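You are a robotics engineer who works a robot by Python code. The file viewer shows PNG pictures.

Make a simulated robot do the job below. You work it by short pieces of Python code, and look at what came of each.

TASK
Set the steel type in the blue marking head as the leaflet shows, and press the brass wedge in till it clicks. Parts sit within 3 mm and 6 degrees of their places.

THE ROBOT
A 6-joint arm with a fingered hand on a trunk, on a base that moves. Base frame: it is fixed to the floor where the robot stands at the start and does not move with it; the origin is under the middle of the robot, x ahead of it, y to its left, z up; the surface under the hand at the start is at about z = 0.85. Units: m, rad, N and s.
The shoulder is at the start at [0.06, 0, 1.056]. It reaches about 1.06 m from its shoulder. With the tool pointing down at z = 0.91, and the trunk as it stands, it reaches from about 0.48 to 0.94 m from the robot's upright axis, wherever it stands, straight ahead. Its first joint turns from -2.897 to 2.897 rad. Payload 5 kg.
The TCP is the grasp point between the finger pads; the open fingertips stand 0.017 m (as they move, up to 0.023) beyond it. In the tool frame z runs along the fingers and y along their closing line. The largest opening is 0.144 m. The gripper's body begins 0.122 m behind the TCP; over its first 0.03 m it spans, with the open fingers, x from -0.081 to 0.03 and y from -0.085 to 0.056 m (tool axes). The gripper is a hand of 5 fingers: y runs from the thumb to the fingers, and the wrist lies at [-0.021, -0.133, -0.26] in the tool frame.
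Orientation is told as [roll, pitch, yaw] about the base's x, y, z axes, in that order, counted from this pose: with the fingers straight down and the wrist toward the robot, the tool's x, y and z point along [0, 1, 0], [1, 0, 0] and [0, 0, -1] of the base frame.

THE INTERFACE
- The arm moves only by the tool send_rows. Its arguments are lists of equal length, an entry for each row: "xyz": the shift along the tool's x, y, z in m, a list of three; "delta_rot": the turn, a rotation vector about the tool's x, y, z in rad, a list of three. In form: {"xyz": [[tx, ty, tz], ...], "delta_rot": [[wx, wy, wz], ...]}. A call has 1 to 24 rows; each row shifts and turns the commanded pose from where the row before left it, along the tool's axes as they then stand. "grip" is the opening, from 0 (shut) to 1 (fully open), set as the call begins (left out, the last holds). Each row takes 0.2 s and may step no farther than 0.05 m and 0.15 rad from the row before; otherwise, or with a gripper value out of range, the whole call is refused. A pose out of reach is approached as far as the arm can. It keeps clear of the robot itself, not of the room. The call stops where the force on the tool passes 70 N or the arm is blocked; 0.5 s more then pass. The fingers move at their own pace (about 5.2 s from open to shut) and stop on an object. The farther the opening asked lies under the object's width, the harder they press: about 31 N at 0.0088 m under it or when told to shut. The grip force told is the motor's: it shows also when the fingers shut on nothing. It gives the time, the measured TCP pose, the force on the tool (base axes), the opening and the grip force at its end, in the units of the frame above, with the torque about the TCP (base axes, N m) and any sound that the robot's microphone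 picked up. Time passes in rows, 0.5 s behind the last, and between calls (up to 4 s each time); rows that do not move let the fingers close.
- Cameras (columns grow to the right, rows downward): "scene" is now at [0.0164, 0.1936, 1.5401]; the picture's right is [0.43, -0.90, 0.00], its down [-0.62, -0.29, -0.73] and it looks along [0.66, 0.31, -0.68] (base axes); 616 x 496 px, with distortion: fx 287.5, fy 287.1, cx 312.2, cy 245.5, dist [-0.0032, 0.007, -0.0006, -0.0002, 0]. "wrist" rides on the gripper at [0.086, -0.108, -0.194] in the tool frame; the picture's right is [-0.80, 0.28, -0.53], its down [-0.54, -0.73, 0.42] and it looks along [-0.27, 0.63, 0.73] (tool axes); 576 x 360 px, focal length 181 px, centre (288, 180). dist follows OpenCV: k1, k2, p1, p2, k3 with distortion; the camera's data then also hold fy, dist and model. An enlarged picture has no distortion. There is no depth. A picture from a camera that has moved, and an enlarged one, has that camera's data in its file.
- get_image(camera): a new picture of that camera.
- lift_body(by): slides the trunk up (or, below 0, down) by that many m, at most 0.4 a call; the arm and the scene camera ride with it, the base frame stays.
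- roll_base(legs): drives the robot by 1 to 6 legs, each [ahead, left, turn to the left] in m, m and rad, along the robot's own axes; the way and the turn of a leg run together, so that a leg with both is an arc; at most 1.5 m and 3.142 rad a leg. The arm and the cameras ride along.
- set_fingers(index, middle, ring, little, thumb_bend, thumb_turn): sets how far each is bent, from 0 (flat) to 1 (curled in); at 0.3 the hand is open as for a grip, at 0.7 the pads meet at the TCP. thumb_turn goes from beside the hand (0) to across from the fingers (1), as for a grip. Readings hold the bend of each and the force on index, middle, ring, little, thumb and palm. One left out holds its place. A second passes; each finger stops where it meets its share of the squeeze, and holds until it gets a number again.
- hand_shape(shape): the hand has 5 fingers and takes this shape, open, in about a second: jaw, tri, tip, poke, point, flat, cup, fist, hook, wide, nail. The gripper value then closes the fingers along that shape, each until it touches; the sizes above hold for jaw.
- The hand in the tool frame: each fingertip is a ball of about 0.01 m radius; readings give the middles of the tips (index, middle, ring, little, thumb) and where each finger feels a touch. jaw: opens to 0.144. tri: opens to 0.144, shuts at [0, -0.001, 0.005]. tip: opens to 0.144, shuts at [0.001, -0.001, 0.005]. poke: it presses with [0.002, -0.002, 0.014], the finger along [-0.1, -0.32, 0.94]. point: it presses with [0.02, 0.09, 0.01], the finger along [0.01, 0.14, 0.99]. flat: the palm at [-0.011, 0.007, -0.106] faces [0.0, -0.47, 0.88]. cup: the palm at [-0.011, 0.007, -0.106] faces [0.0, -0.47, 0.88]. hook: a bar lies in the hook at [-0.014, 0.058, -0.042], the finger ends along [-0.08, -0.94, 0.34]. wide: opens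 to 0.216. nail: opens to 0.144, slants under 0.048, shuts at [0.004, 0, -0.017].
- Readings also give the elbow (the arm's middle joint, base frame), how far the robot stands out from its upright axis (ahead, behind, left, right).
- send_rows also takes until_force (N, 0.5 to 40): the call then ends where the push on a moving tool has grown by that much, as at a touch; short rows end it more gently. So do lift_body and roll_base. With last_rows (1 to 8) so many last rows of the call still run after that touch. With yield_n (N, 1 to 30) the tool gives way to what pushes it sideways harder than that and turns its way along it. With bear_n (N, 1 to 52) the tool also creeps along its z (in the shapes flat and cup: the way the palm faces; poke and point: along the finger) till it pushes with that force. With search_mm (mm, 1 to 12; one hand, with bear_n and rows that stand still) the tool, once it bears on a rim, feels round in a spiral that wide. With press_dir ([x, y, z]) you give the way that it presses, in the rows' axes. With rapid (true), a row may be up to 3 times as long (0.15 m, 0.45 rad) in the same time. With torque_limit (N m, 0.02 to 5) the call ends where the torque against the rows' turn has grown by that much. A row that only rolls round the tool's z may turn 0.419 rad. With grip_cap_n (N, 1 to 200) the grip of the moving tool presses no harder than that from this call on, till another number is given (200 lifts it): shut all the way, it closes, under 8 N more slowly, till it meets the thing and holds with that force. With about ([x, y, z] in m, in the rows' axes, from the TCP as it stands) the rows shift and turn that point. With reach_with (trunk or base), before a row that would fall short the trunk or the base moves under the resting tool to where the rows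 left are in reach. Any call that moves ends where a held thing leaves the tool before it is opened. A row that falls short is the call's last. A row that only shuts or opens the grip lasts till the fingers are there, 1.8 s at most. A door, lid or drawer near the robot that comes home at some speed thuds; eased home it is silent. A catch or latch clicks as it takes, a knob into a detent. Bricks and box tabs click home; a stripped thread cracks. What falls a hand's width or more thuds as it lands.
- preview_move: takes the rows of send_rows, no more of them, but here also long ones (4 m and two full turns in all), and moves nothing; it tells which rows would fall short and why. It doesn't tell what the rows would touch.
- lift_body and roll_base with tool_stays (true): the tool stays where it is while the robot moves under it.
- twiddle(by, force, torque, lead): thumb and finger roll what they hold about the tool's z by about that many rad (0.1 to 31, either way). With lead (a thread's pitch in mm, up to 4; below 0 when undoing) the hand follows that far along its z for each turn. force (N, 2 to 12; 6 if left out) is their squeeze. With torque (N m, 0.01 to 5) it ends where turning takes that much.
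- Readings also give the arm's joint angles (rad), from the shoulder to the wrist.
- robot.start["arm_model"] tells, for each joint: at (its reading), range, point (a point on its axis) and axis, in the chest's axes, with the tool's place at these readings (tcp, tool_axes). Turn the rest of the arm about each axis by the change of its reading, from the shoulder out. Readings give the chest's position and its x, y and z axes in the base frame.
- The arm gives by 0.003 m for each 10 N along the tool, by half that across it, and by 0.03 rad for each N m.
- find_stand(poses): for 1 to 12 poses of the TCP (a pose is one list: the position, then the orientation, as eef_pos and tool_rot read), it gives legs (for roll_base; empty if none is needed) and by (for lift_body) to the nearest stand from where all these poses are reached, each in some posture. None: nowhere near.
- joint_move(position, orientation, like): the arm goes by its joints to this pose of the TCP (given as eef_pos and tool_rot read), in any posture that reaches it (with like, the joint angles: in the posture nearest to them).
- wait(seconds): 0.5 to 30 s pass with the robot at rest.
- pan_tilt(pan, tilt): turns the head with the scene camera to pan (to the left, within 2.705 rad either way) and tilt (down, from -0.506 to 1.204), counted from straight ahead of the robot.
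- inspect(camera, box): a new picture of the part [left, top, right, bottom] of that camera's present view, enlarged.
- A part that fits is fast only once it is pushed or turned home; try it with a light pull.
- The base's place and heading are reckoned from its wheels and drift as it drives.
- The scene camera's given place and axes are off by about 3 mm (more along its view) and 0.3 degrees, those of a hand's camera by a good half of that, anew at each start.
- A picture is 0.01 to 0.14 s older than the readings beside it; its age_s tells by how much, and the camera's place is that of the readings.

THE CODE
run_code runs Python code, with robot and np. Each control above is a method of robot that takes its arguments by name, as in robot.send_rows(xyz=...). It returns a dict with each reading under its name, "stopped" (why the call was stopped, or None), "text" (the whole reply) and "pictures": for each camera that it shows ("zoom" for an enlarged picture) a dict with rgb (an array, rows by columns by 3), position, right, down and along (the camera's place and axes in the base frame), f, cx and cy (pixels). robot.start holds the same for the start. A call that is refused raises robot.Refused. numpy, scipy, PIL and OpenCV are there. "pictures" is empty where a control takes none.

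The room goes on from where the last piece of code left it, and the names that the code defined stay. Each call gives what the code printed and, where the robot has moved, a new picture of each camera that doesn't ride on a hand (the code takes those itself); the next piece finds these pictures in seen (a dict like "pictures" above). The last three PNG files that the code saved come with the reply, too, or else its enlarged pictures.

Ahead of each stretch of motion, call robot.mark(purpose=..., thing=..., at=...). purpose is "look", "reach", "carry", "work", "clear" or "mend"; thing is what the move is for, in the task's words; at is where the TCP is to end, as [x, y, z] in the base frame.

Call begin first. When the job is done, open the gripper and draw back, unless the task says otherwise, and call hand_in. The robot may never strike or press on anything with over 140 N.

Request:
begin()

```text
The code runs in /workdir/runs/start0.
time: 0.0
eef_pos: [0.4628, 0.2762, 1.1744]
tool_rot: [-0.002, 0.0, -0.001]
force: [0.4, 0.1, 0.4]
ft_torque: [-0.02, -0.06, 0.03]
grip_width: 0.1437
finger_force: 0.1
shape: jaw
bend: [0.3, 0.3, 0.3, 0.3, 0.3, 0.97]
finger forces: [0.1, 0.1, 0.0, 0.1, 0.0, 0.1]
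fingertips: [[0.0091, 0.0802, 0.0055], [-0.0159, 0.0818, 0.0056], [-0.0399, 0.0831, -0.0003], [-0.0618, 0.0807, -0.0267], [0.0001, -0.0827, 0.003]]
joint angles: [-0.757, -0.227, 0.0, 1.829, -0.841, 1.285, 0.527]
elbow: [0.0271, -0.0319, 1.4065]
trunk travel left (down, up): [-0.465, 0.125]
robot x, y, heading: [-0.0024, -0.0011, 0.0]
stands out: [0.57, 0.319, 0.381, 0.319]
chest position: [-0.0006, 0.0012, 1.0543]
chest axes: [[1.0, 0.0, -0.0003], [0.0, 1.0, -0.001], [0.0003, 0.001, 1.0]]
head pan, tilt: [0.445, 0.75]
at 0 s; pictures: scene
```

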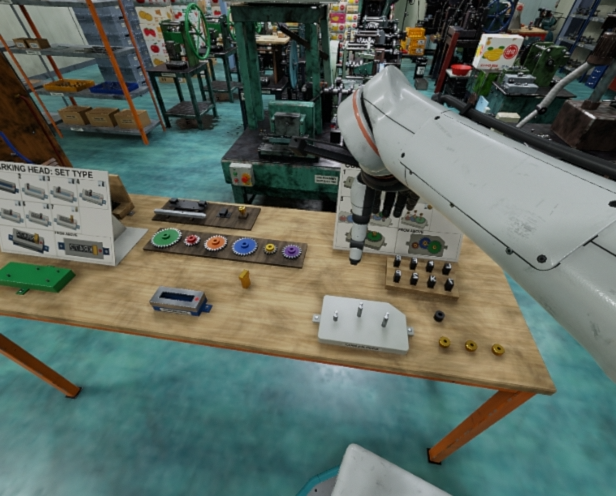

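```python
print(robot.start.keys())
print(robot.start['arm_model'])
from PIL import Image
def save(p,name,scale=1):
    im=Image.fromarray(p['rgb'])
    if scale!=1: im=im.resize((int(im.width*scale),int(im.height*scale)),Image.LANCZOS)
    im.save(name)
r=robot.inspect(camera='scene',box=[0,155,130,275]); print(r['text']); p=r['pictures']['zoom']; print({k:(v if k!='rgb' else v.shape) for k,v in p.items()}); save(p,'a.png')
r=robot.inspect(camera='scene',box=[135,250,265,340]); save(r['pictures']['zoom'],'b.png')
r=robot.inspect(camera='scene',box=[375,235,475,315]); save(r['pictures']['zoom'],'c.png')
```

```text
dict_keys(['stopped', 'text', 'time', 'eef_pos', 'tool_rot', 'force', 'ft_torque', 'grip_width', 'finger_force', 'shape', 'bend', 'finger forces', 'fingertips', 'joint angles', 'elbow', 'trunk travel left (down, up)', 'robot x, y, heading', 'stands out', 'chest position', 'chest axes', 'head pan, tilt', 'pictures', 'arm_model'])
{'at': [-0.75712, -0.22707, 0.0, 1.82911, -0.84195, 1.28386, 0.52709], 'range': [[-2.86234, 2.86234], [-1.46608, 2.05949], [0.0, 0.0], [0.03491, 2.56563], [-2.86234, 2.86234], [-2.86234, 2.86234], [-3.00197, 3.00197]], 'point': [[0.0597, -0.0008, -0.1714], [0.0597, -0.001, 0.0003], [0.0423, -0.0175, 0.1036], [0.0294, -0.0298, 0.3537], [0.1257, 0.0611, 0.3888], [0.3284, 0.2526, 0.3804], [0.3705, 0.2527, 0.3245]], 'axis': [[0.0003, 0.001, -1.0], [-0.6868, 0.7269, 0.0005], [0.0, 0.0, 0.0], [-0.6868, 0.7269, 0.0005], [0.7265, 0.6865, -0.0303], [-0.0471, 0.7493, -0.6605], [0.6018, 0.0014, -0.7986]], 'slides': [False, False, False, False, False, False, False], 'tcp': [0.4617, 0.2743, 0.1202], 'tool_axes': [[-0.0004, 1.0, 0.0014], [1.0, 0.0004, 0.0], [0.0, 0.0014, -1.0]]}
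4.17 times; it has an f, cx and cy of its own
{'position': array([0.0164, 0.1936, 1.5401]), 'right': array([ 4.310e-01, -9.024e-01,  7.000e-04]), 'down': array([-0.6159, -0.2947, -0.7307]), 'along': array([ 0.6595,  0.3144, -0.6827]), 'f': 1198.2, 'cx': 1298.5, 'cy': 377.0, 'age_s': 0.026, 'rgb': (500, 616, 3)}
at 0 s; pictures: a.png, b.png, c.png
```

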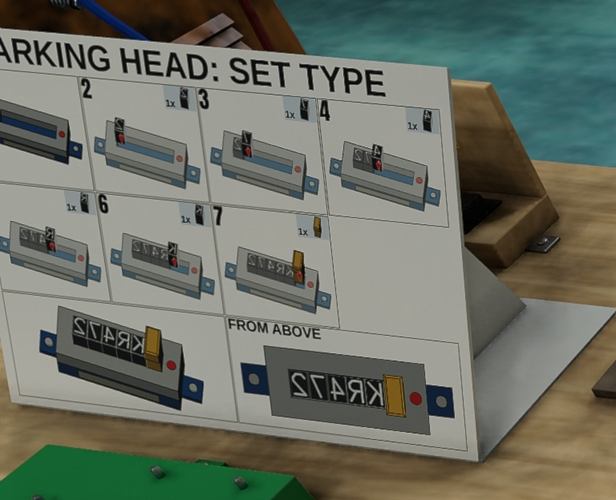

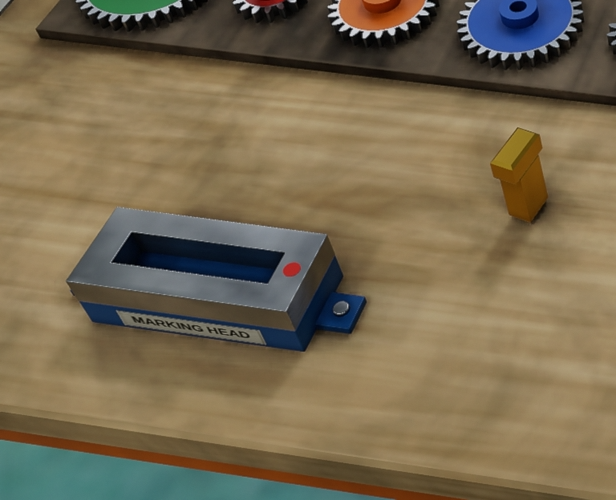

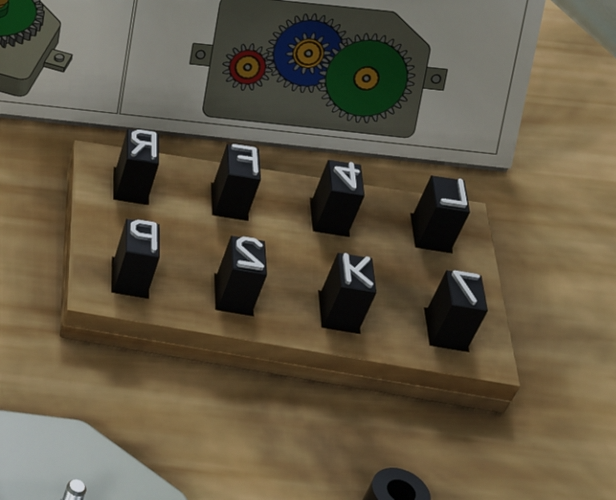

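```python
def zoom(box,name,cam='scene',scale=1.5):
    r=robot.inspect(camera=cam,box=box); p=r['pictures']['zoom']; save(p,name,scale); return p
pL=zoom([20,195,120,275],'a.png',scale=2)
pT=zoom([385,245,465,305],'b.png',scale=2)
pL2=zoom([0,160,100,240],'c.png',scale=2)
```

```text
at 0 s; pictures: a.png, b.png, c.png
```

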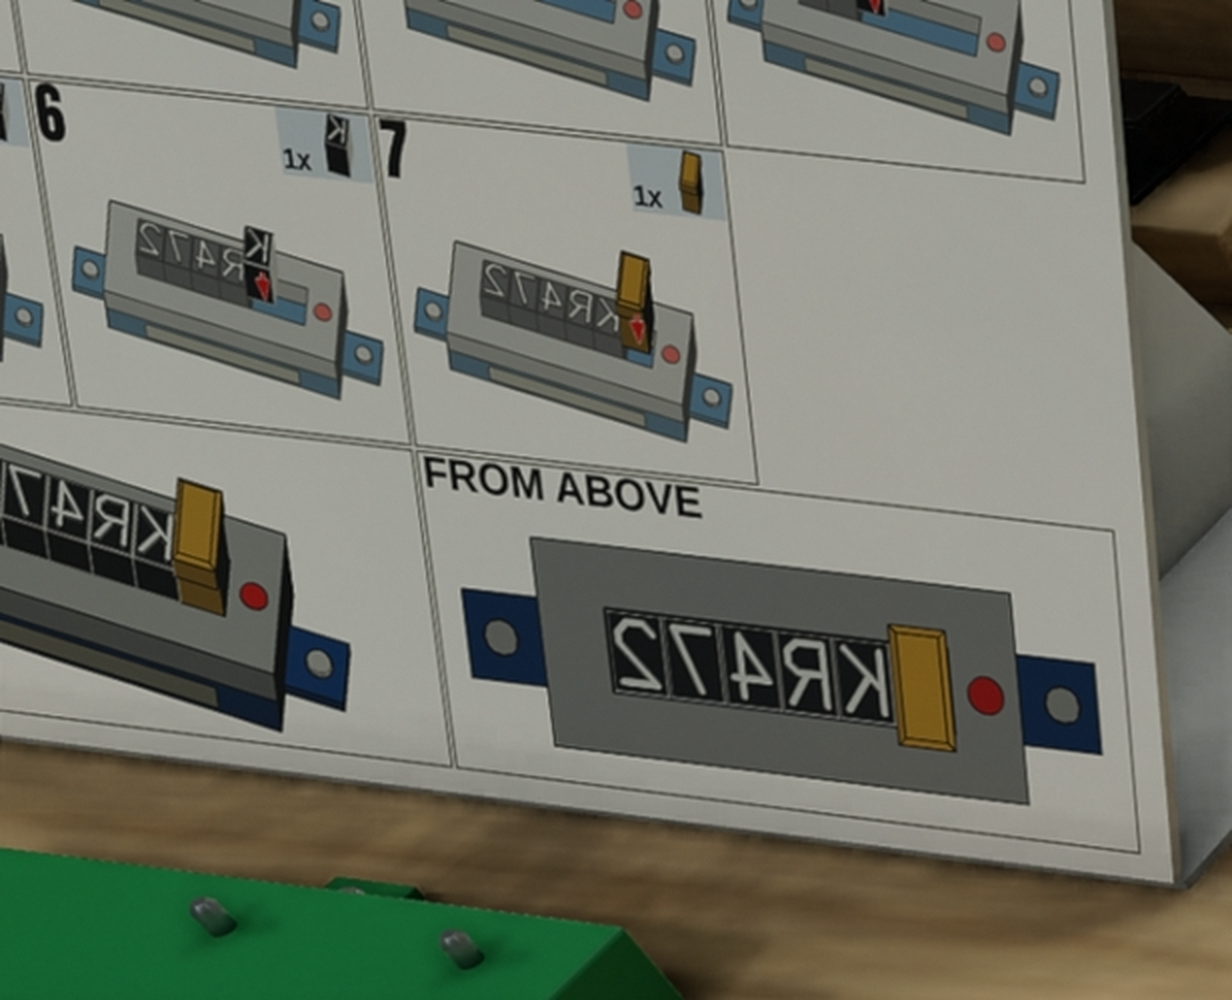

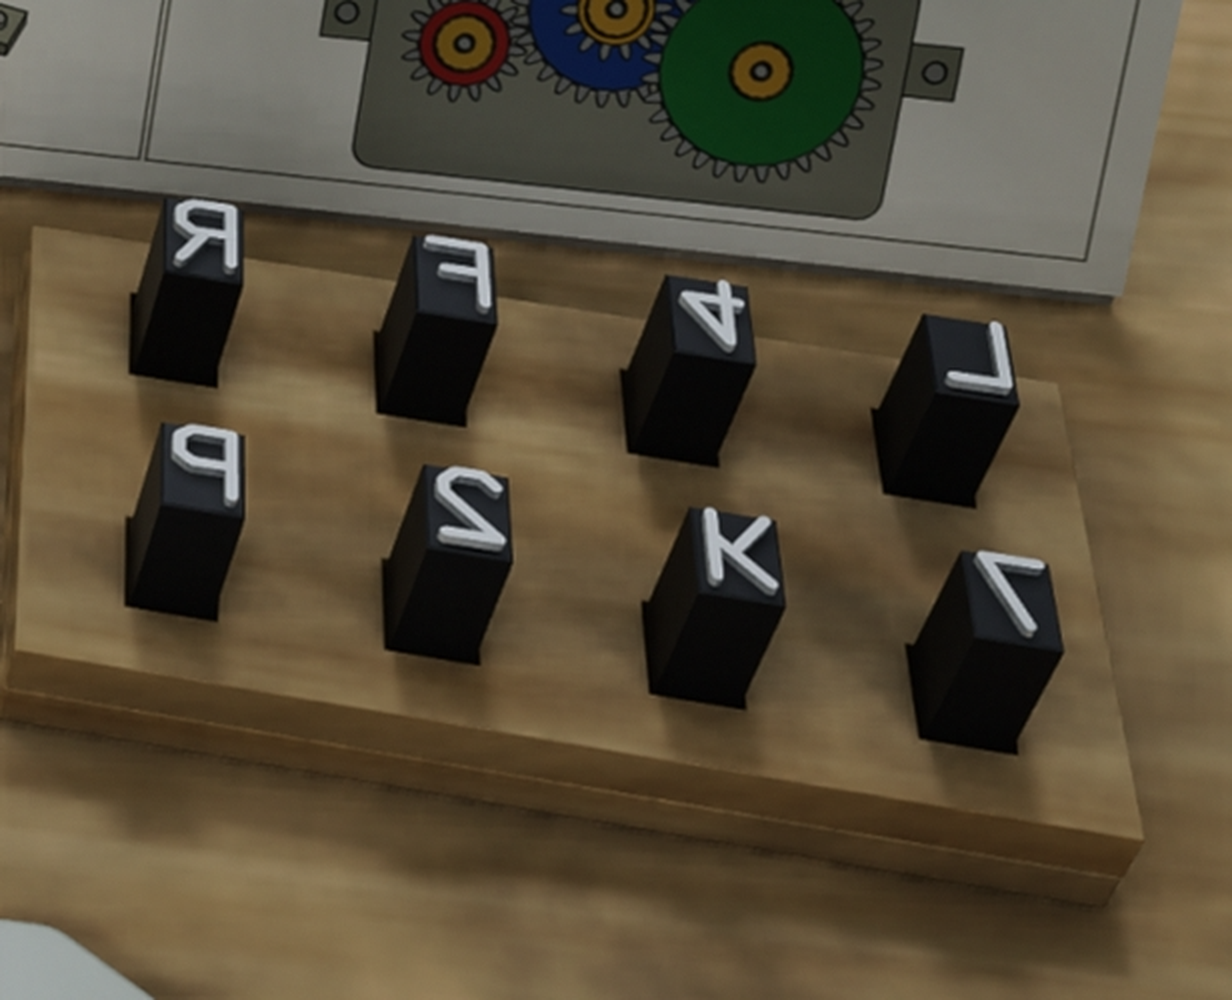

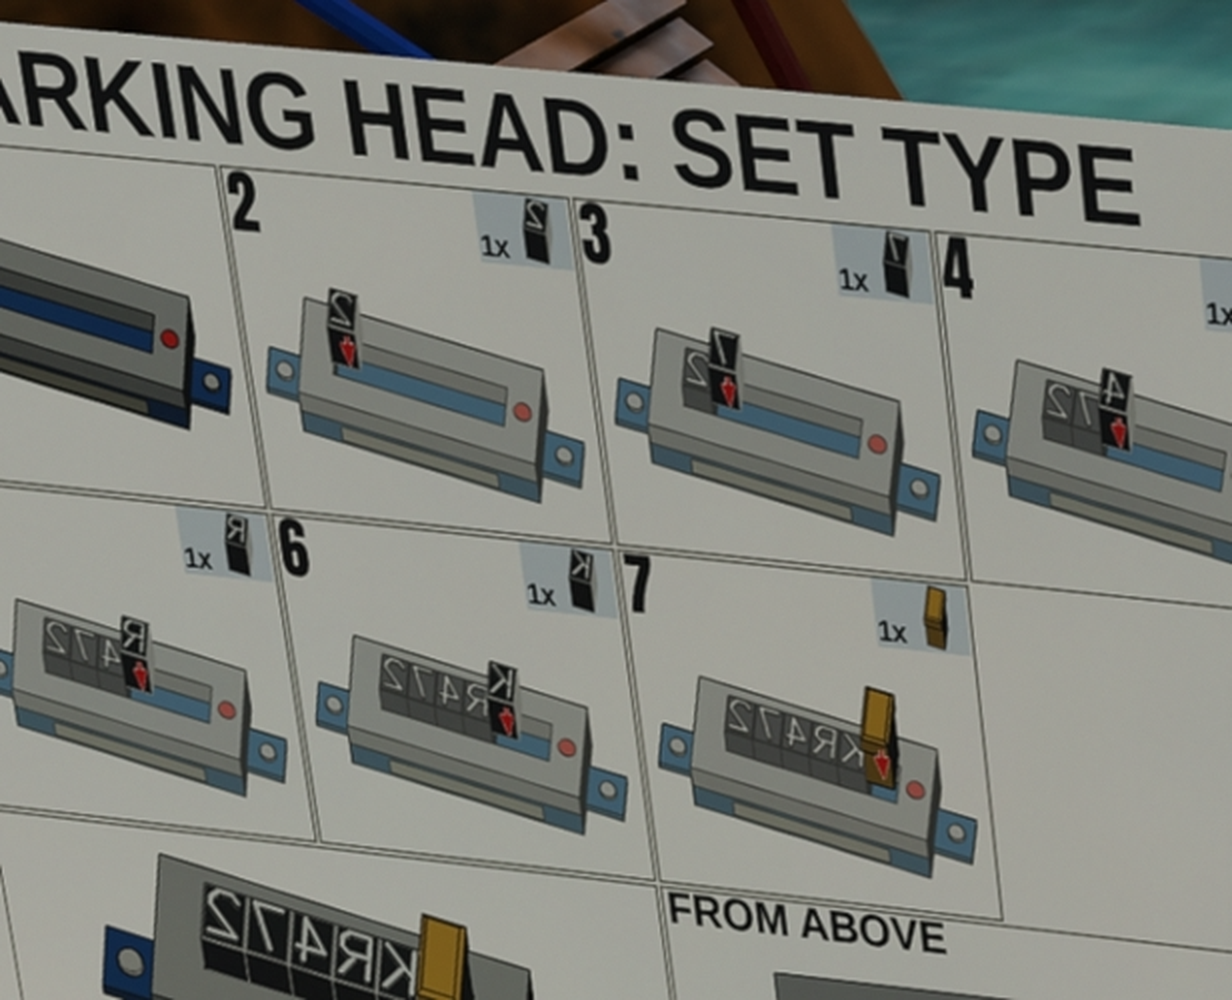

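```python
def ray(p,u,v):
    d=np.array(p['along'])+np.array(p['right'])*(u-p['cx'])/p['f']+np.array(p['down'])*(v-p['cy'])/p['f']
    return np.array(p['position']),d/np.linalg.norm(d)
def hit(p,u,v,z,s=1):
    o,d=ray(p,(u+0.5)/s-0.5,(v+0.5)/s-0.5); return o+d*(z-o[2])/d[2]
def proj(p,X,s=1):
    X=np.asarray(X)-p['position']; a=X@p['along']
    u=p['cx']+p['f']*(X@p['right'])/a; v=p['cy']+p['f']*(X@p['down'])/a
    return np.stack([(u+0.5)*s-0.5,(v+0.5)*s-0.5],-1)
np.set_printoptions(precision=4,suppress=True,linewidth=150)
print({k:v for k,v in pT.items() if k!='rgb'})
for n,uv in dict(fl=(14,650),fr=(1142,840),bl=(33,226),br=(1058,384)).items():
    print(n,hit(pT,*uv,0.868,2))
print('bottom fr',hit(pT,1108,905,0.85,2))
pH=zoom([140,270,220,330],'a.png',scale=2)
pW=zoom([215,255,275,305],'b.png',scale=2)
print({k:v for k,v in pH.items() if k!='rgb'})
r=robot.get_image(camera='wrist'); pw0=r['pictures']['wrist']; save(pw0,'c.png',2); print({k:v for k,v in pw0.items() if k!='rgb'})
S0=robot.start['pictures']['scene']
for uv in [(0,313),(555,391),(497,240),(130,195)]: print(hit(S0,*uv,0.85))
```

```text
{'position': array([0.0164, 0.1936, 1.5401]), 'right': array([ 0.431 , -0.9024,  0.0007]), 'down': array([-0.6159, -0.2947, -0.7307]), 'along': array([ 0.6595,  0.3144, -0.6827]), 'f': 2209.0, 'cx': -559.4, 'cy': 22.6, 'age_s': 0.026}
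fl [0.6054 0.2304 0.868 ]
fr [0.6518 0.0282 0.868 ]
bl [0.7209 0.257  0.868 ]
br [0.7671 0.0546 0.868 ]
bottom fr [0.6499 0.0282 0.85  ]
{'position': array([0.0164, 0.1936, 1.5401]), 'right': array([ 0.431 , -0.9024,  0.0007]), 'down': array([-0.6159, -0.2947, -0.7307]), 'along': array([ 0.6595,  0.3144, -0.6827]), 'f': 2213.5, 'cx': 1325.6, 'cy': -170.6, 'age_s': 0.026}
{'position': array([0.3527, 0.3621, 1.3689]), 'right': array([ 0.2829, -0.7961,  0.535 ]), 'down': array([-0.7259, -0.5422, -0.4231]), 'along': array([ 0.6269, -0.2686, -0.7313]), 'f': 180.9, 'cx': 288.0, 'cy': 180.0, 'age_s': 0.029}
[0.0542 1.1824 0.85  ]
[ 0.4834 -0.198   0.85  ]
[ 0.9957 -0.0749  0.85  ]
[0.6316 1.3604 0.85  ]
at 0 s; pictures: a.png, b.png, c.png
```

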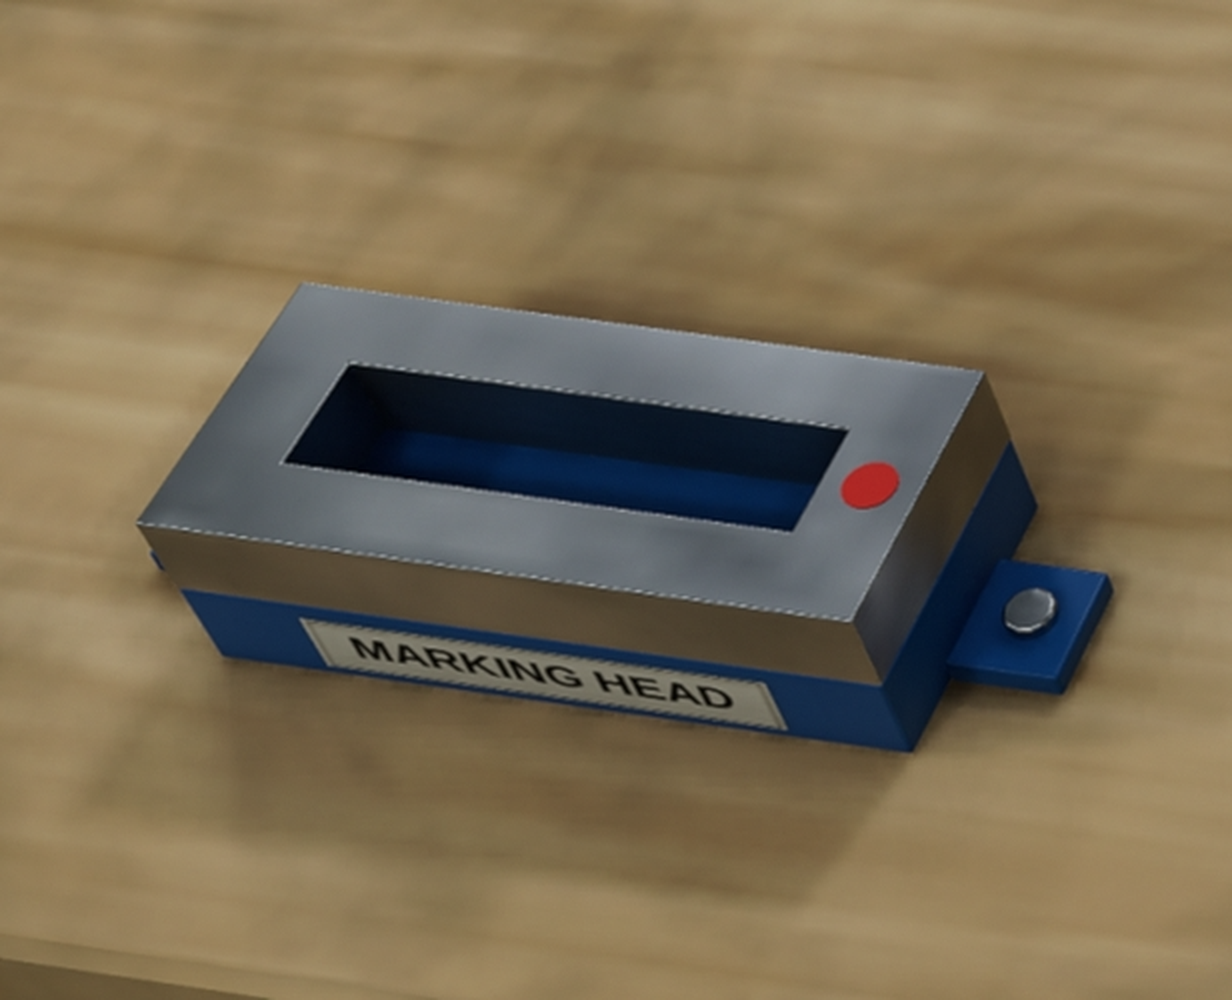

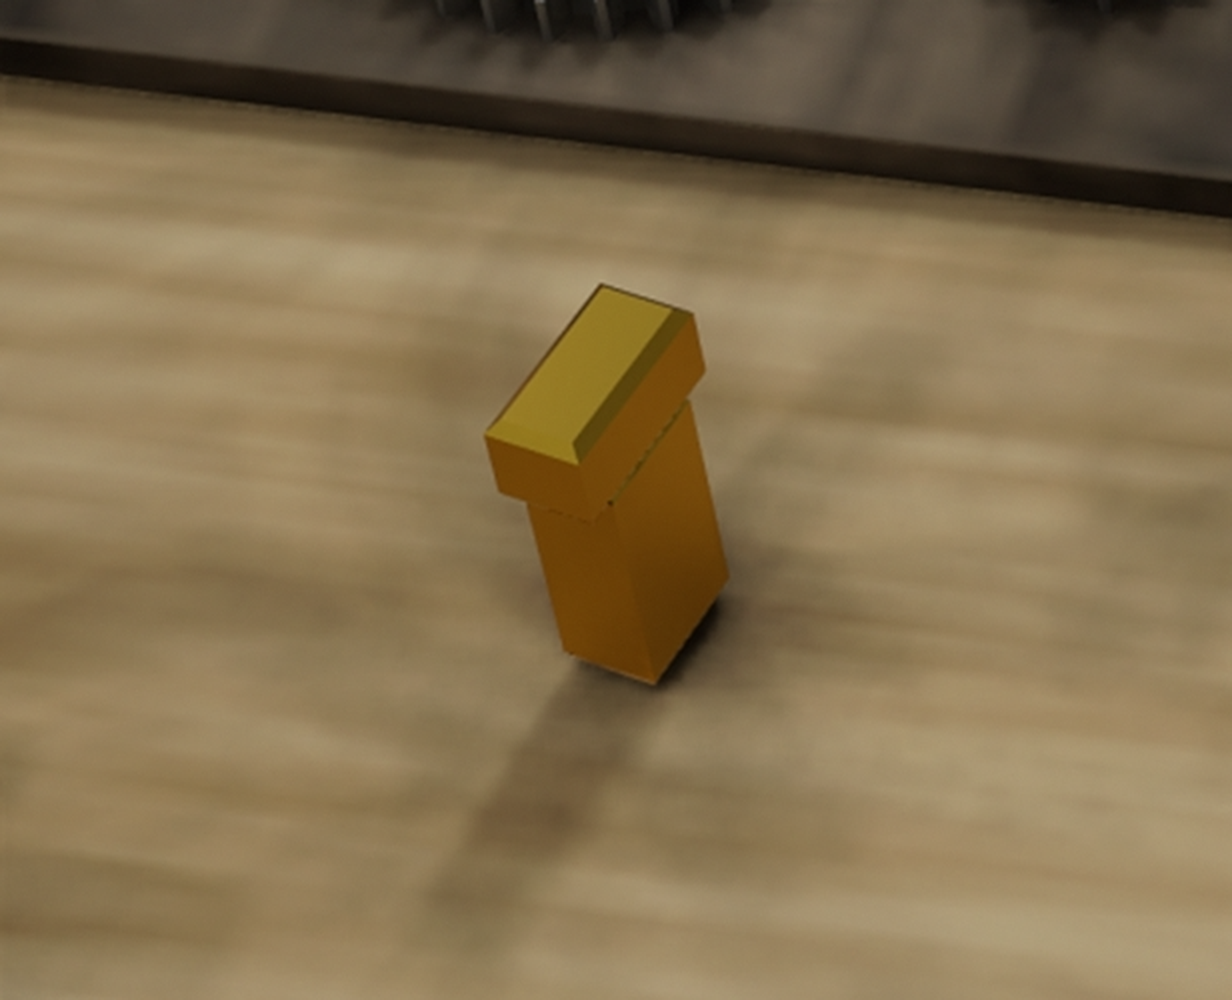

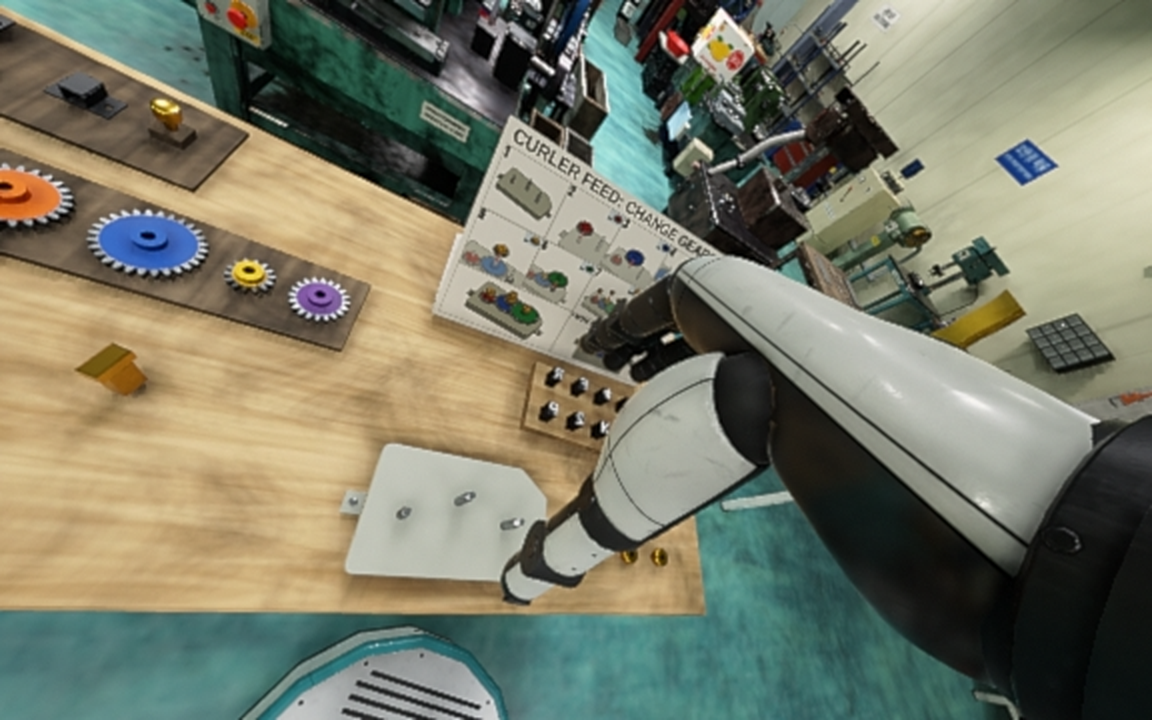

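```python
from scipy.optimize import least_squares
from scipy.spatial.transform import Rotation as Rot
def Rz(a): return Rot.from_euler('z',a).as_matrix()
# head local: a = toward red dot (right), b = away from robot ; yaw = direction of b
def loc(c,yaw,a,b,z):
    return np.array([c[0]+b*np.cos(yaw)+a*np.sin(yaw), c[1]+b*np.sin(yaw)-a*np.cos(yaw), z])
def fitH(zt):
    def res(x):
        c=x[:2];yaw,L,W,H,a0,a1,w=x[2:]
        P=[(-L/2,-W/2,H),(L/2,-W/2,H),(L/2,W/2,H),(-L/2,W/2,H),(-L/2,-W/2,0),(L/2,-W/2,0),(L/2,W/2,0),(a0,-w/2,H),(a1,-w/2,H),(a1,w/2,H),(a0,w/2,H)]
        U=[(136,522),(852,622),(982,372),(303,282),(225,657),(912,751),(1038,508),(283,462),(794,532),(849,429),(352,363)]
        return (proj(pH,[loc(c,yaw,a,b,zt+z) for a,b,z in P],2)-U).ravel()
    s=least_squares(res,[0.3,0.7,0.3,0.12,0.06,0.03,-0.04,0.04,0.02]); return s.x,np.abs(s.fun).max()
print(fitH(0.85))
pw1=zoom([255,170,335,230],'a.png',cam='wrist',scale=2)
pw2=zoom([20,155,100,215],'b.png',cam='wrist',scale=2)
print({k:v for k,v in pw1.items() if k!='rgb'})
```

```text
(array([ 0.2935,  0.7421,  0.2912,  0.1341,  0.0546,  0.0412, -0.0483,  0.0488,  0.0227]), np.float64(2.4980094192655997))
{'position': array([0.3527, 0.3621, 1.3689]), 'right': array([ 0.2829, -0.7961,  0.535 ]), 'down': array([-0.7259, -0.5422, -0.4231]), 'along': array([ 0.6269, -0.2686, -0.7313]), 'f': 1085.4, 'cx': 246.0, 'cy': 60.0, 'age_s': 0.029}
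at 0 s; pictures: a.png, b.png
```

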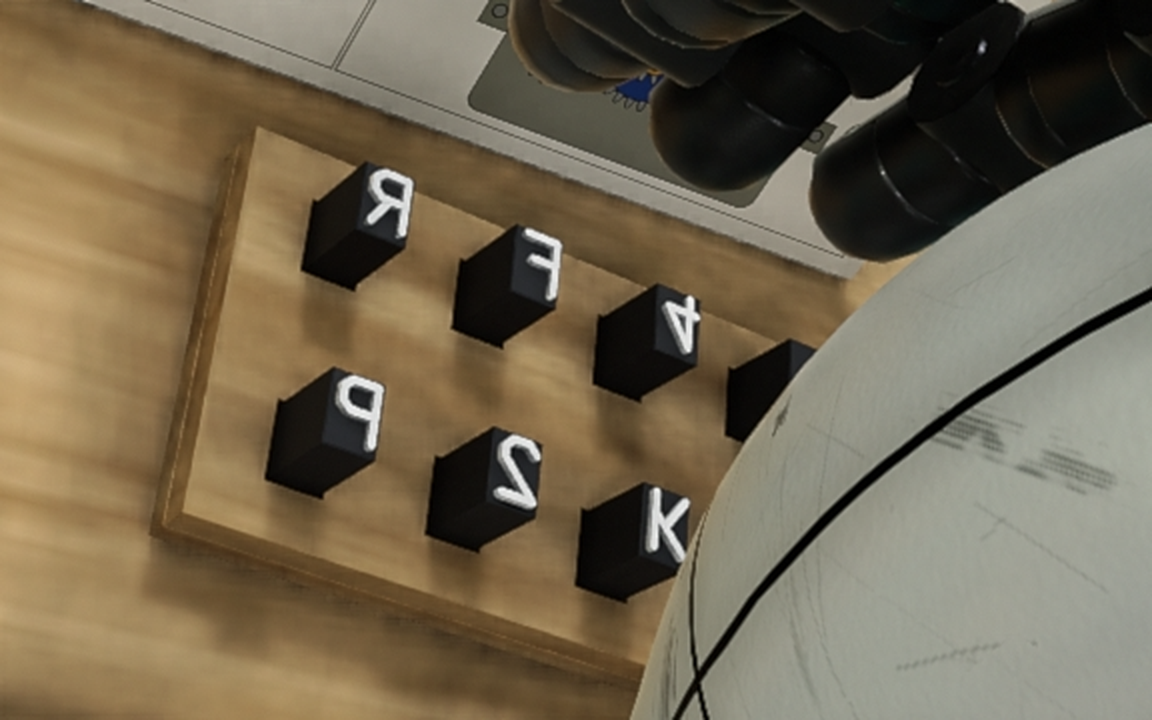

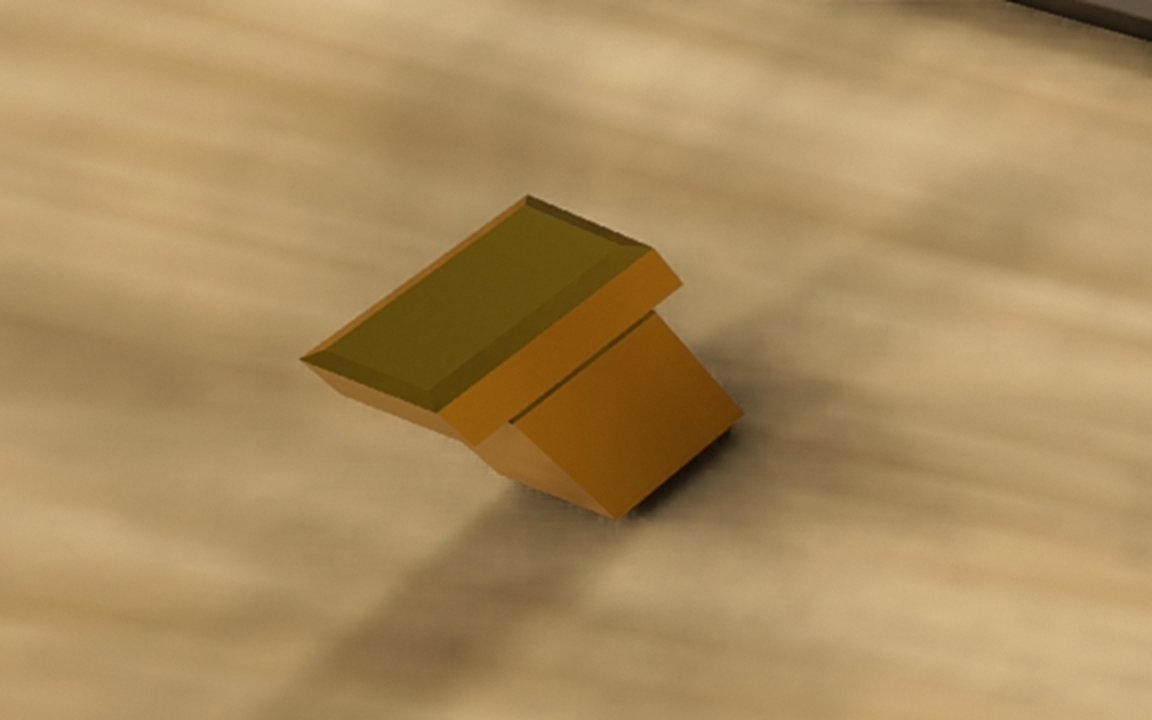

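```python
def tri(obs):
    A=np.zeros((3,3));b=np.zeros(3);R=[]
    for p,(u,v),s in obs:
        o,d=ray(p,(u+0.5)/s-0.5,(v+0.5)/s-0.5); M=np.eye(3)-np.outer(d,d); A+=M;b+=M@o;R.append((o,M))
    X=np.linalg.solve(A,b); return X,[round(float(np.linalg.norm(M@(X-o))),4) for o,M in R]
print('rack bl',tri([(pT,(33,226),2),(pw1,(258,127),2)]))
print('rack fl',tri([(pT,(14,650),2),(pw1,(182,512),2)]))
print('P top bl',tri([(pT,(163,422),2),(pw1,(334,367),2)]))
print('2 top bl',tri([(pT,(424,464),2),(pw1,(495,427),2)]))
print('K top bl',tri([(pT,(689,507),2),(pw1,(645,482),2)]))
print('R top bl',tri([(pT,(166,197),2),(pw1,(367,162),2)]))
print('4 top bl',tri([(pT,(666,275),2),(pw1,(659,284),2)]))
for n,a,b in [('w fl',(484,435),(299,359)),('w fr',(578,463),(439,412)),('w br',(694,313),(654,248)),('w bl',(601,283),(527,194)),('w foot fr',(655,685),(617,519)),('w foot br',(730,575),(744,413)),('head low br',(706,370),(684,284)),('head low fr',(592,522),(474,446)),('sh f',(611,504),(511,423)),('sh b',(689,401),(654,312))]:
    print(n,tri([(pW,a,2),(pw2,b,2)]))
def fitT(zr):
    tops={(0,1):[(166,197),None,(241,287),None],(1,1):[(415,236),None,(497,323),(417,312)],(2,1):[(666,275),(747,287),(756,364),(673,351)],(3,1):[(923,314),None,(1019,405),(933,391)],
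          (0,0):[(163,422),(244,434),(244,516),None],(1,0):[(424,464),(508,477),(513,560),None],(2,0):[(689,507),(777,520),(786,606),(696,591)],(3,0):[(960,551),(1048,563),(1063,651),(971,637)]}
    bots={(0,1):[(130,373),(218,386)],(1,1):[(377,412),(467,426)],(2,1):[(628,452),(720,466)],(3,1):[(884,493),(977,508)],(0,0):[(125,606),(218,621)],(1,0):[(385,648),(480,664)],(2,0):[(650,693),(746,709)],(3,0):[(920,738),(1019,754)]}
    def res(x):
        c=x[:2];yaw,pa,pb,wa,wb,H,ha,hb=x[2:];out=[]
        for (i,j),U in tops.items():
            for (sa,sb),u in zip([(-1,1),(1,1),(1,-1),(-1,-1)],U):
                if u: out+=list(proj(pT,loc(c,yaw,i*pa+sa*wa/2,j*pb+sb*wb/2,zr+H),2)-u)
            for (sa,sb),u in zip([(-1,-1),(1,-1)],bots[(i,j)]):
                out+=list(proj(pT,loc(c,yaw,i*pa+sa*ha/2,j*pb+sb*(wb+ha-wa)/2,zr),2)-u)
        return out
    s=least_squares(res,[0.63,0.2,0.22,0.045,0.05,0.015,0.02,0.03,0.016,0.022]); return s.x,np.abs(s.fun).max()
print(fitT(0.868))
```

```text
rack bl (array([0.7119, 0.2528, 0.8832]), [0.0057, 0.0057])
rack fl (array([0.6001, 0.2265, 0.8802]), [0.0052, 0.0052])
P top bl (array([0.6403, 0.214 , 0.9116]), [0.0053, 0.0053])
2 top bl (array([0.6495, 0.167 , 0.9136]), [0.0054, 0.0054])
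K top bl (array([0.6593, 0.1201, 0.9148]), [0.0056, 0.0056])
R top bl (array([0.6994, 0.2282, 0.9137]), [0.0054, 0.0054])
4 top bl (array([0.7181, 0.1343, 0.9165]), [0.0057, 0.0057])
w fl (array([0.42  , 0.6225, 0.9014]), [0.0015, 0.0015])
w fr (array([0.4211, 0.6061, 0.9022]), [0.0019, 0.0019])
w br (array([0.4539, 0.609 , 0.9003]), [0.0018, 0.0018])
w bl (array([0.453 , 0.6255, 0.9001]), [0.0016, 0.0016])
w foot fr (array([0.4261, 0.6066, 0.8449]), [0.002, 0.002])
w foot br (array([0.4483, 0.6077, 0.846 ]), [0.0021, 0.0021])
head low br (array([0.4538, 0.6088, 0.8877]), [0.0019, 0.0019])
head low fr (array([0.4208, 0.606 , 0.8893]), [0.0018, 0.0018])
sh f (array([0.4259, 0.6065, 0.8877]), [0.0018, 0.0018])
sh b (array([0.4485, 0.6086, 0.8862]), [0.0019, 0.0019])
(array([0.6394, 0.2077, 0.2252, 0.0495, 0.0633, 0.0158, 0.0216, 0.0292, 0.0178, 0.022 ]), np.float64(2.900494122650798))
at 0 s; pictures: none, as the robot has not moved
```

```python
AM=robot.start['arm_model']; q0=np.array(AM['at']); PT=np.array(AM['point']); AX=np.array(AM['axis']); RG=np.array(AM['range'])
R0=np.array([[0,1,0],[1,0,0],[0,0,-1.]]).T
def Rtool(rpy): return Rot.from_euler('xyz',rpy).as_matrix()@R0
def rpy_of(R): return Rot.from_matrix(R@R0.T).as_euler('xyz')
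JI=[0,1,3,4,5,6]
def fk(q,pts=False):
    R=np.eye(3);t=np.zeros(3);P=[];A=[]
    for i in JI:
        a=AX[i]/np.linalg.norm(AX[i]); P.append(R@PT[i]+t); A.append(R@a)
        Ri=Rot.from_rotvec(a*(q[i]-q0[i])).as_matrix(); ti=PT[i]-Ri@PT[i]
        t=R@ti+t; R=R@Ri
    p=R@np.array(AM['tcp'])+t; Rt=R@np.array(AM['tool_axes']).T
    return (p,Rt,np.array(P),np.array(A)) if pts else (p,Rt)
def ik(p,R,q,n=40):
    q=q.copy()
    for k in range(n):
        pp,RR,P,A=fk(q,True); e=np.r_[p-pp,0.3*Rot.from_matrix(R@RR.T).as_rotvec()]
        J=np.r_[np.cross(A,pp-P).T,0.3*A.T]
        if np.linalg.norm(e)<1e-4: break
        dq=J.T@np.linalg.solve(J@J.T+1e-4*np.eye(6),e); dq*=min(1,0.3/np.abs(dq).max())
        q[JI]+=dq; q=np.clip(q,RG[:,0],RG[:,1])
    return q,np.linalg.norm(e),np.linalg.svd(J)[1][-1]
def chain(stand,poses,q,n=10,verbose=False):
    x,y,h,z=stand; Rb=Rz(h); c=np.array([x,y,1.0543+z]); worst=0;sm=1;mg=9
    for (pa,ya),(pb,yb) in zip(poses[:-1],poses[1:]):
        for s in np.linspace(0,1,n+1):
            p=np.array(pa)*(1-s)+np.array(pb)*s; R=Rtool([0,0,ya*(1-s)+yb*s])
            q,e,sv=ik(Rb.T@(p-c),Rb.T@R,q); worst=max(worst,e); sm=min(sm,sv); mg=min(mg,np.min(np.minimum(q-RG[:,0],RG[:,1]-q)[JI]))
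        if verbose: print(np.array(pb),round(yb,2),q,round(e,4),round(sv,3))
    return round(worst,4),round(sm,3),round(mg,2)
P4=loc([0.6394,0.2077],0.2252,0.099,0.0633,0.895); PH=np.array([0.2935,0.742,0.91])
up=np.array([0,0,0.08])
for st in [(0,0,0,0),(-0.08,0.3,0,0),(-0.08,0.3,0.29,0),(-0.12,0.42,0.29,0)]:
  for sg in (1,-1):
    print(st,sg)
    print(chain(st,[(PH,0.29),(PH+up,0.29),(P4+up,0.225),(P4,0.225),(P4+up,0.225),(PH+up,0.29+sg*np.pi),(PH,0.29+sg*np.pi)],q0,verbose=True))
```

```text
(0, 0, 0, 0) 1
[0.2935 0.742  0.99  ] 0.29 [-1.4084  0.8056  0.      0.9135 -1.0229  1.4003  0.8907] 0.0 0.063
[0.7232 0.1253 0.975 ] 0.23 [-0.1404  0.3431  0.      1.6682 -0.0379  0.5666 -0.3069] 0.0001 0.069
[0.7232 0.1253 0.895 ] 0.23 [-0.1404  0.4372  0.      1.7449  0.0665  0.3698 -0.3132] 0.0001 0.047
[0.7232 0.1253 0.975 ] 0.23 [-0.1404  0.3431  0.      1.6682 -0.0378  0.5667 -0.3071] 0.0001 0.069
[0.2935 0.742  0.99  ] 3.43 [-1.143   1.3217  0.      0.0349 -0.3854  2.5771 -2.9917] 0.1119 0.013
[0.2935 0.742  0.91  ] 3.43 [-1.1475  1.4128  0.      0.0349 -0.3686  2.4933 -3.002 ] 0.0984 0.013
(np.float64(0.1119), np.float64(0.0), np.float64(0.0))
(0, 0, 0, 0) -1
[0.2935 0.742  0.99  ] 0.29 [-1.4084  0.8056  0.      0.9135 -1.0229  1.4003  0.8907] 0.0 0.063
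[0.7232 0.1253 0.975 ] 0.23 [-0.1404  0.3431  0.      1.6682 -0.0379  0.5666 -0.3069] 0.0001 0.069
[0.7232 0.1253 0.895 ] 0.23 [-0.1404  0.4372  0.      1.7449  0.0665  0.3698 -0.3132] 0.0001 0.047
[0.7232 0.1253 0.975 ] 0.23 [-0.1404  0.3431  0.      1.6682 -0.0378  0.5667 -0.3071] 0.0001 0.069
[0.2935 0.742  0.99  ] -2.85 [-1.5881  2.0595  0.      0.0349 -2.4505  2.8623 -3.002 ] 0.6918 0.013
[0.2935 0.742  0.91  ] -2.85 [-1.1478  1.413   0.      0.0349 -0.3694  2.4926 -3.002 ] 0.0982 0.013
(np.float64(0.9647), np.float64(0.008), np.float64(0.0))
(-0.08, 0.3, 0, 0) 1
[0.2935 0.742  0.99  ] 0.29 [-1.1075  0.0281  0.      2.0295 -0.9337  0.8644  1.0404] 0.0 0.094
[0.7232 0.1253 0.975 ] 0.23 [ 0.3473  0.6755  0.      1.1633  0.2269  0.9284 -1.0643] 0.0 0.081
[0.7232 0.1253 0.895 ] 0.23 [ 0.3474  0.7418  0.      1.2543  0.3605  0.7662 -1.1343] 0.0001 0.078
[0.7232 0.1253 0.975 ] 0.23 [ 0.3473  0.6752  0.      1.1638  0.227   0.9281 -1.0643] 0.0001 0.081
[0.2935 0.742  0.99  ] 3.43 [-0.8643  0.6854  0.      1.1052 -0.5819  2.4328 -3.002 ] 0.1462 0.064
[0.2935 0.742  0.91  ] 3.43 [-0.8606  0.7435  0.      1.2106 -0.4213  2.168  -3.002 ] 0.1107 0.08
(np.float64(0.1462), np.float64(0.053), np.float64(0.0))
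(-0.08, 0.3, 0, 0) -1
[0.2935 0.742  0.99  ] 0.29 [-1.1075  0.0281  0.      2.0295 -0.9337  0.8644  1.0404] 0.0 0.094
[0.7232 0.1253 0.975 ] 0.23 [ 0.3473  0.6755  0.      1.1633  0.2269  0.9284 -1.0643] 0.0 0.081
[0.7232 0.1253 0.895 ] 0.23 [ 0.3474  0.7418  0.      1.2543  0.3605  0.7662 -1.1343] 0.0001 0.078
[0.7232 0.1253 0.975 ] 0.23 [ 0.3473  0.6752  0.      1.1638  0.227   0.9281 -1.0643] 0.0001 0.081
[0.2935 0.742  0.99  ] -2.85 [-0.856   0.6911  0.      1.1029 -0.5876  2.4339  2.7917] 0.0 0.062
[0.2935 0.742  0.91  ] -2.85 [-0.8559  0.748   0.      1.2074 -0.4244  2.1691  2.9131] 0.0 0.077
(np.float64(0.0001), np.float64(0.052), np.float64(0.09))
(-0.08, 0.3, 0.29, 0) 1
[0.2935 0.742  0.99  ] 0.29 [-0.7945 -0.0103  0.      2.0719 -0.9252  0.8451  1.0271] 0.0 0.092
[0.7232 0.1253 0.975 ] 0.23 [ 0.6604  0.703   0.      1.1179  0.2233  0.9591 -1.0897] 0.0 0.078
[0.7232 0.1253 0.895 ] 0.23 [ 0.6605  0.7666  0.      1.2117  0.3535  0.7969 -1.1568] 0.0001 0.078
[0.7232 0.1253 0.975 ] 0.23 [ 0.6604  0.7027  0.      1.1185  0.2234  0.9588 -1.0897] 0.0001 0.078
[0.2935 0.742  0.99  ] 3.43 [-0.555   0.6456  0.      1.1689 -0.5726  2.4018 -3.002 ] 0.1476 0.069
[0.2935 0.742  0.91  ] 3.43 [-0.5513  0.7077  0.      1.27   -0.4174  2.1418 -3.002 ] 0.1134 0.084
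(np.float64(0.1476), np.float64(0.052), np.float64(0.0))
(-0.08, 0.3, 0.29, 0) -1
[0.2935 0.742  0.99  ] 0.29 [-0.7945 -0.0103  0.      2.0719 -0.9252  0.8451  1.0271] 0.0 0.092
[0.7232 0.1253 0.975 ] 0.23 [ 0.6604  0.703   0.      1.1179  0.2233  0.9591 -1.0897] 0.0 0.078
[0.7232 0.1253 0.895 ] 0.23 [ 0.6605  0.7666  0.      1.2117  0.3535  0.7969 -1.1568] 0.0001 0.078
[0.7232 0.1253 0.975 ] 0.23 [ 0.6604  0.7027  0.      1.1185  0.2234  0.9588 -1.0897] 0.0001 0.078
[0.2935 0.742  0.99  ] -2.85 [-0.5463  0.6515  0.      1.1664 -0.5781  2.4025  2.7872] 0.0 0.066
[0.2935 0.742  0.91  ] -2.85 [-0.5463  0.7124  0.      1.2667 -0.4205  2.1426  2.9038] 0.0 0.081
(np.float64(0.0001), np.float64(0.052), np.float64(0.1))
(-0.12, 0.42, 0.29, 0) 1
[0.2935 0.742  0.99  ] 0.29 [-0.523  -0.2218  0.      2.2819 -0.7532  0.6759  0.7571] 0.0 0.07
[0.7232 0.1253 0.975 ] 0.23 [ 0.79    1.169   0.      0.3092  0.0469  1.3952 -1.1879] 0.0057 0.011
[0.7232 0.1253 0.895 ] 0.23 [ 0.7976  1.5321  0.      0.0349 -0.0169  1.5957 -1.1898] 0.1718 0.018
[0.7232 0.1253 0.975 ] 0.23 [ 0.79    1.169   0.      0.3092  0.0469  1.3952 -1.1879] 0.0057 0.011
[0.2935 0.742  0.99  ] 3.43 [-0.3781  0.4777  0.      1.4246 -0.6325  2.3352 -3.002 ] 0.193 0.085
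[0.2935 0.742  0.91  ] 3.43 [-0.3722  0.5544  0.      1.5148 -0.4805  2.0729 -3.002 ] 0.1566 0.099
(np.float64(0.7361), np.float64(0.0), np.float64(0.0))
(-0.12, 0.42, 0.29, 0) -1
[0.2935 0.742  0.99  ] 0.29 [-0.523  -0.2218  0.      2.2819 -0.7532  0.6759  0.7571] 0.0 0.07
[0.7232 0.1253 0.975 ] 0.23 [ 0.79    1.169   0.      0.3092  0.0469  1.3952 -1.1879] 0.0057 0.011
[0.7232 0.1253 0.895 ] 0.23 [ 0.7976  1.5321  0.      0.0349 -0.0169  1.5957 -1.1898] 0.1718 0.018
[0.7232 0.1253 0.975 ] 0.23 [ 0.79    1.169   0.      0.3092  0.0469  1.3952 -1.1879] 0.0057 0.011
[0.2935 0.742  0.99  ] -2.85 [-0.362   0.4892  0.      1.4183 -0.6413  2.3337  2.6326] 0.0 0.081
[0.2935 0.742  0.91  ] -2.85 [-0.3619  0.5642  0.      1.5076 -0.4863  2.0729  2.7583] 0.0001 0.095
(np.float64(0.7361), np.float64(0.0), np.float64(0.0))
at 0 s; pictures: none, as the robot has not moved
```

```python
P7=loc([0.6394,0.2077],0.2252,0.1485,0.0,0.895)
for st in [(-0.07,0.32,0,0),(-0.08,0.35,0,0),(-0.08,0.35,0,0.1),(-0.08,0.35,0,-0.1),(-0.085,0.37,0,0)]:
    print(st,'edge dist',0.403-0.955*st[0]-0.297*st[1])
    print(chain(st,[(PH,0.29),(PH+[-0.012,0.04,0],0.29),(P7+up,0.225),(P7,0.225),(P4,0.225),(P4+up,0.225),(PH+up,0.29-np.pi),(PH,0.29-np.pi)],q0,verbose=True))
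print(robot.find_stand(poses=[list(P4)+[0,0,0.225],list(P7)+[0,0,0.225],list(PH)+[0,0,0.29],list(PH)+[0,0,0.29-np.pi]])['text'])
```

```text
(-0.07, 0.32, 0, 0) edge dist 0.37481000000000003
[0.2815 0.782  0.91  ] 0.29 [-1.1728  0.161   0.      2.0902 -1.0784  0.7494  1.3494] 0.0 0.082
[0.6726 0.0629 0.975 ] 0.23 [ 0.5021  0.606   0.      1.2742  0.3103  0.9739 -1.2831] 0.0 0.087
[0.6726 0.0629 0.895 ] 0.23 [ 0.5022  0.6785  0.      1.3598  0.4494  0.8204 -1.3695] 0.0001 0.083
[0.7232 0.1253 0.895 ] 0.23 [ 0.3813  0.7349  0.      1.266   0.3791  0.7811 -1.1852] 0.0001 0.079
[0.7232 0.1253 0.975 ] 0.23 [ 0.3812  0.6677  0.      1.1758  0.2441  0.9414 -1.1114] 0.0001 0.081
[0.2935 0.742  0.99  ] -2.85 [-0.8473  0.6175  0.      1.2209 -0.5444  2.3606  2.8203] 0.0 0.071
[0.2935 0.742  0.91  ] -2.85 [-0.8473  0.6816  0.      1.3181 -0.3949  2.1077  2.9273] 0.0 0.085
(np.float64(0.0001), np.float64(0.036), np.float64(0.07))
(-0.08, 0.35, 0, 0) edge dist 0.37545000000000006
[0.2815 0.782  0.91  ] 0.29 [-1.1226  0.1033  0.      2.1623 -1.0792  0.7033  1.3396] 0.0 0.078
[0.6726 0.0629 0.975 ] 0.23 [ 0.5347  0.6829  0.      1.1509  0.2821  1.0408 -1.3054] 0.0 0.081
[0.6726 0.0629 0.895 ] 0.23 [ 0.5348  0.7485  0.      1.2427  0.4106  0.8859 -1.3804] 0.0001 0.082
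[0.7232 0.1253 0.895 ] 0.23 [ 0.417   0.801   0.      1.1536  0.3487  0.848  -1.2076] 0.0001 0.077
[0.7232 0.1253 0.975 ] 0.23 [ 0.4169  0.7411  0.      1.0557  0.2223  1.0101 -1.1432] 0.0001 0.075
[0.2935 0.742  0.99  ] -2.85 [-0.8037  0.569   0.      1.2969 -0.5546  2.3377  2.7856] 0.0 0.076
[0.2935 0.742  0.91  ] -2.85 [-0.8037  0.6373  0.      1.3905 -0.4067  2.0853  2.8935] 0.0 0.09
(np.float64(0.0001), np.float64(0.035), np.float64(0.11))
(-0.08, 0.35, 0, 0.1) edge dist 0.37545000000000006
[0.2815 0.782  0.91  ] 0.29 [-1.1225  0.3068  0.      2.2112 -1.4128  0.562   1.8098] 0.0 0.059
[0.6726 0.0629 0.975 ] 0.23 [ 0.5349  0.7704  0.      1.2571 -2.2505 -0.852   2.1843] 0.0 0.079
[0.6726 0.0629 0.895 ] 0.23 [ 0.535   0.877   0.      1.2826 -2.1761 -0.7348  2.0131] 0.0001 0.072
[0.7232 0.1253 0.895 ] 0.23 [ 0.4173  0.9248  0.      1.1957 -2.2661 -0.6902  2.1736] 0.0001 0.068
[0.7232 0.1253 0.975 ] 0.23 [ 0.4172  0.8217  0.      1.1689 -2.3361 -0.8125  2.3377] 0.0001 0.075
[0.2935 0.742  0.99  ] -2.85 [-0.8037  0.6598  0.      1.4059 -0.3777  2.031   2.9123] 0.0 0.092
[0.2935 0.742  0.91  ] -2.85 [-0.8036  0.7682  0.      1.4384 -0.2805  1.8388  2.9686] 0.0 0.096
(np.float64(0.1784), np.float64(0.0), np.float64(0.0))
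(-0.08, 0.35, 0, -0.1) edge dist 0.37545000000000006
[0.2815 0.782  0.91  ] 0.29 [-1.1226 -0.0316  0.      2.043  -0.9222  0.9167  0.9977] 0.0 0.098
[0.6726 0.0629 0.975 ] 0.23 [ 0.5345  0.663   0.      0.9394  0.127   1.2849 -1.2462] 0.0 0.068
[0.6726 0.0629 0.895 ] 0.23 [ 0.5346  0.6725  0.      1.1186  0.2509  1.0846 -1.2903] 0.0001 0.079
[0.7232 0.1253 0.895 ] 0.23 [ 0.4168  0.7329  0.      1.0205  0.1918  1.0562 -1.1314] 0.0001 0.073
[0.7232 0.1253 0.975 ] 0.23 [ 0.4167  0.7369  0.      0.8193  0.0656  1.2726 -1.0995] 0.0 0.058
[0.2935 0.742  0.99  ] -2.85 [-1.5061  2.0595  0.      0.0349 -2.47    2.473  -3.002 ] 0.757 0.019
[0.2935 0.742  0.91  ] -2.85 [-1.7496  2.0595  0.      0.0349 -2.5806  2.6107 -3.002 ] 0.7733 0.019
(np.float64(0.7941), np.float64(0.019), np.float64(0.0))
(-0.085, 0.37, 0, 0) edge dist 0.37428500000000003
[0.2815 0.782  0.91  ] 0.29 [-1.0897  0.0638  0.      2.2097 -1.0785  0.6743  1.3306] 0.0 0.074
[0.6726 0.0629 0.975 ] 0.23 [ 0.5564  0.7347  0.      1.066   0.2624  1.0881 -1.3205] 0.0 0.076
[0.6726 0.0629 0.895 ] 0.23 [ 0.5565  0.7951  0.      1.1633  0.3854  0.9313 -1.3888] 0.0001 0.079
[0.7232 0.1253 0.895 ] 0.23 [ 0.4406  0.8451  0.      1.0777  0.3286  0.8938 -1.223 ] 0.0001 0.074
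[0.7232 0.1253 0.975 ] 0.23 [ 0.4405  0.7907  0.      0.9729  0.2065  1.0582 -1.1641] 0.0001 0.069
[0.2935 0.742  0.99  ] -2.85 [-0.7754  0.5363  0.      1.3473 -0.5611  2.3221  2.764 ] 0.0 0.079
[0.2935 0.742  0.91  ] -2.85 [-0.7753  0.6074  0.      1.4389 -0.414   2.0696  2.8726] 0.0 0.093
(np.float64(0.0001), np.float64(0.035), np.float64(0.13))
legs: [[0.15, 0.225, 0.0]]
by: 0.1
at 0 s; pictures: scene
```

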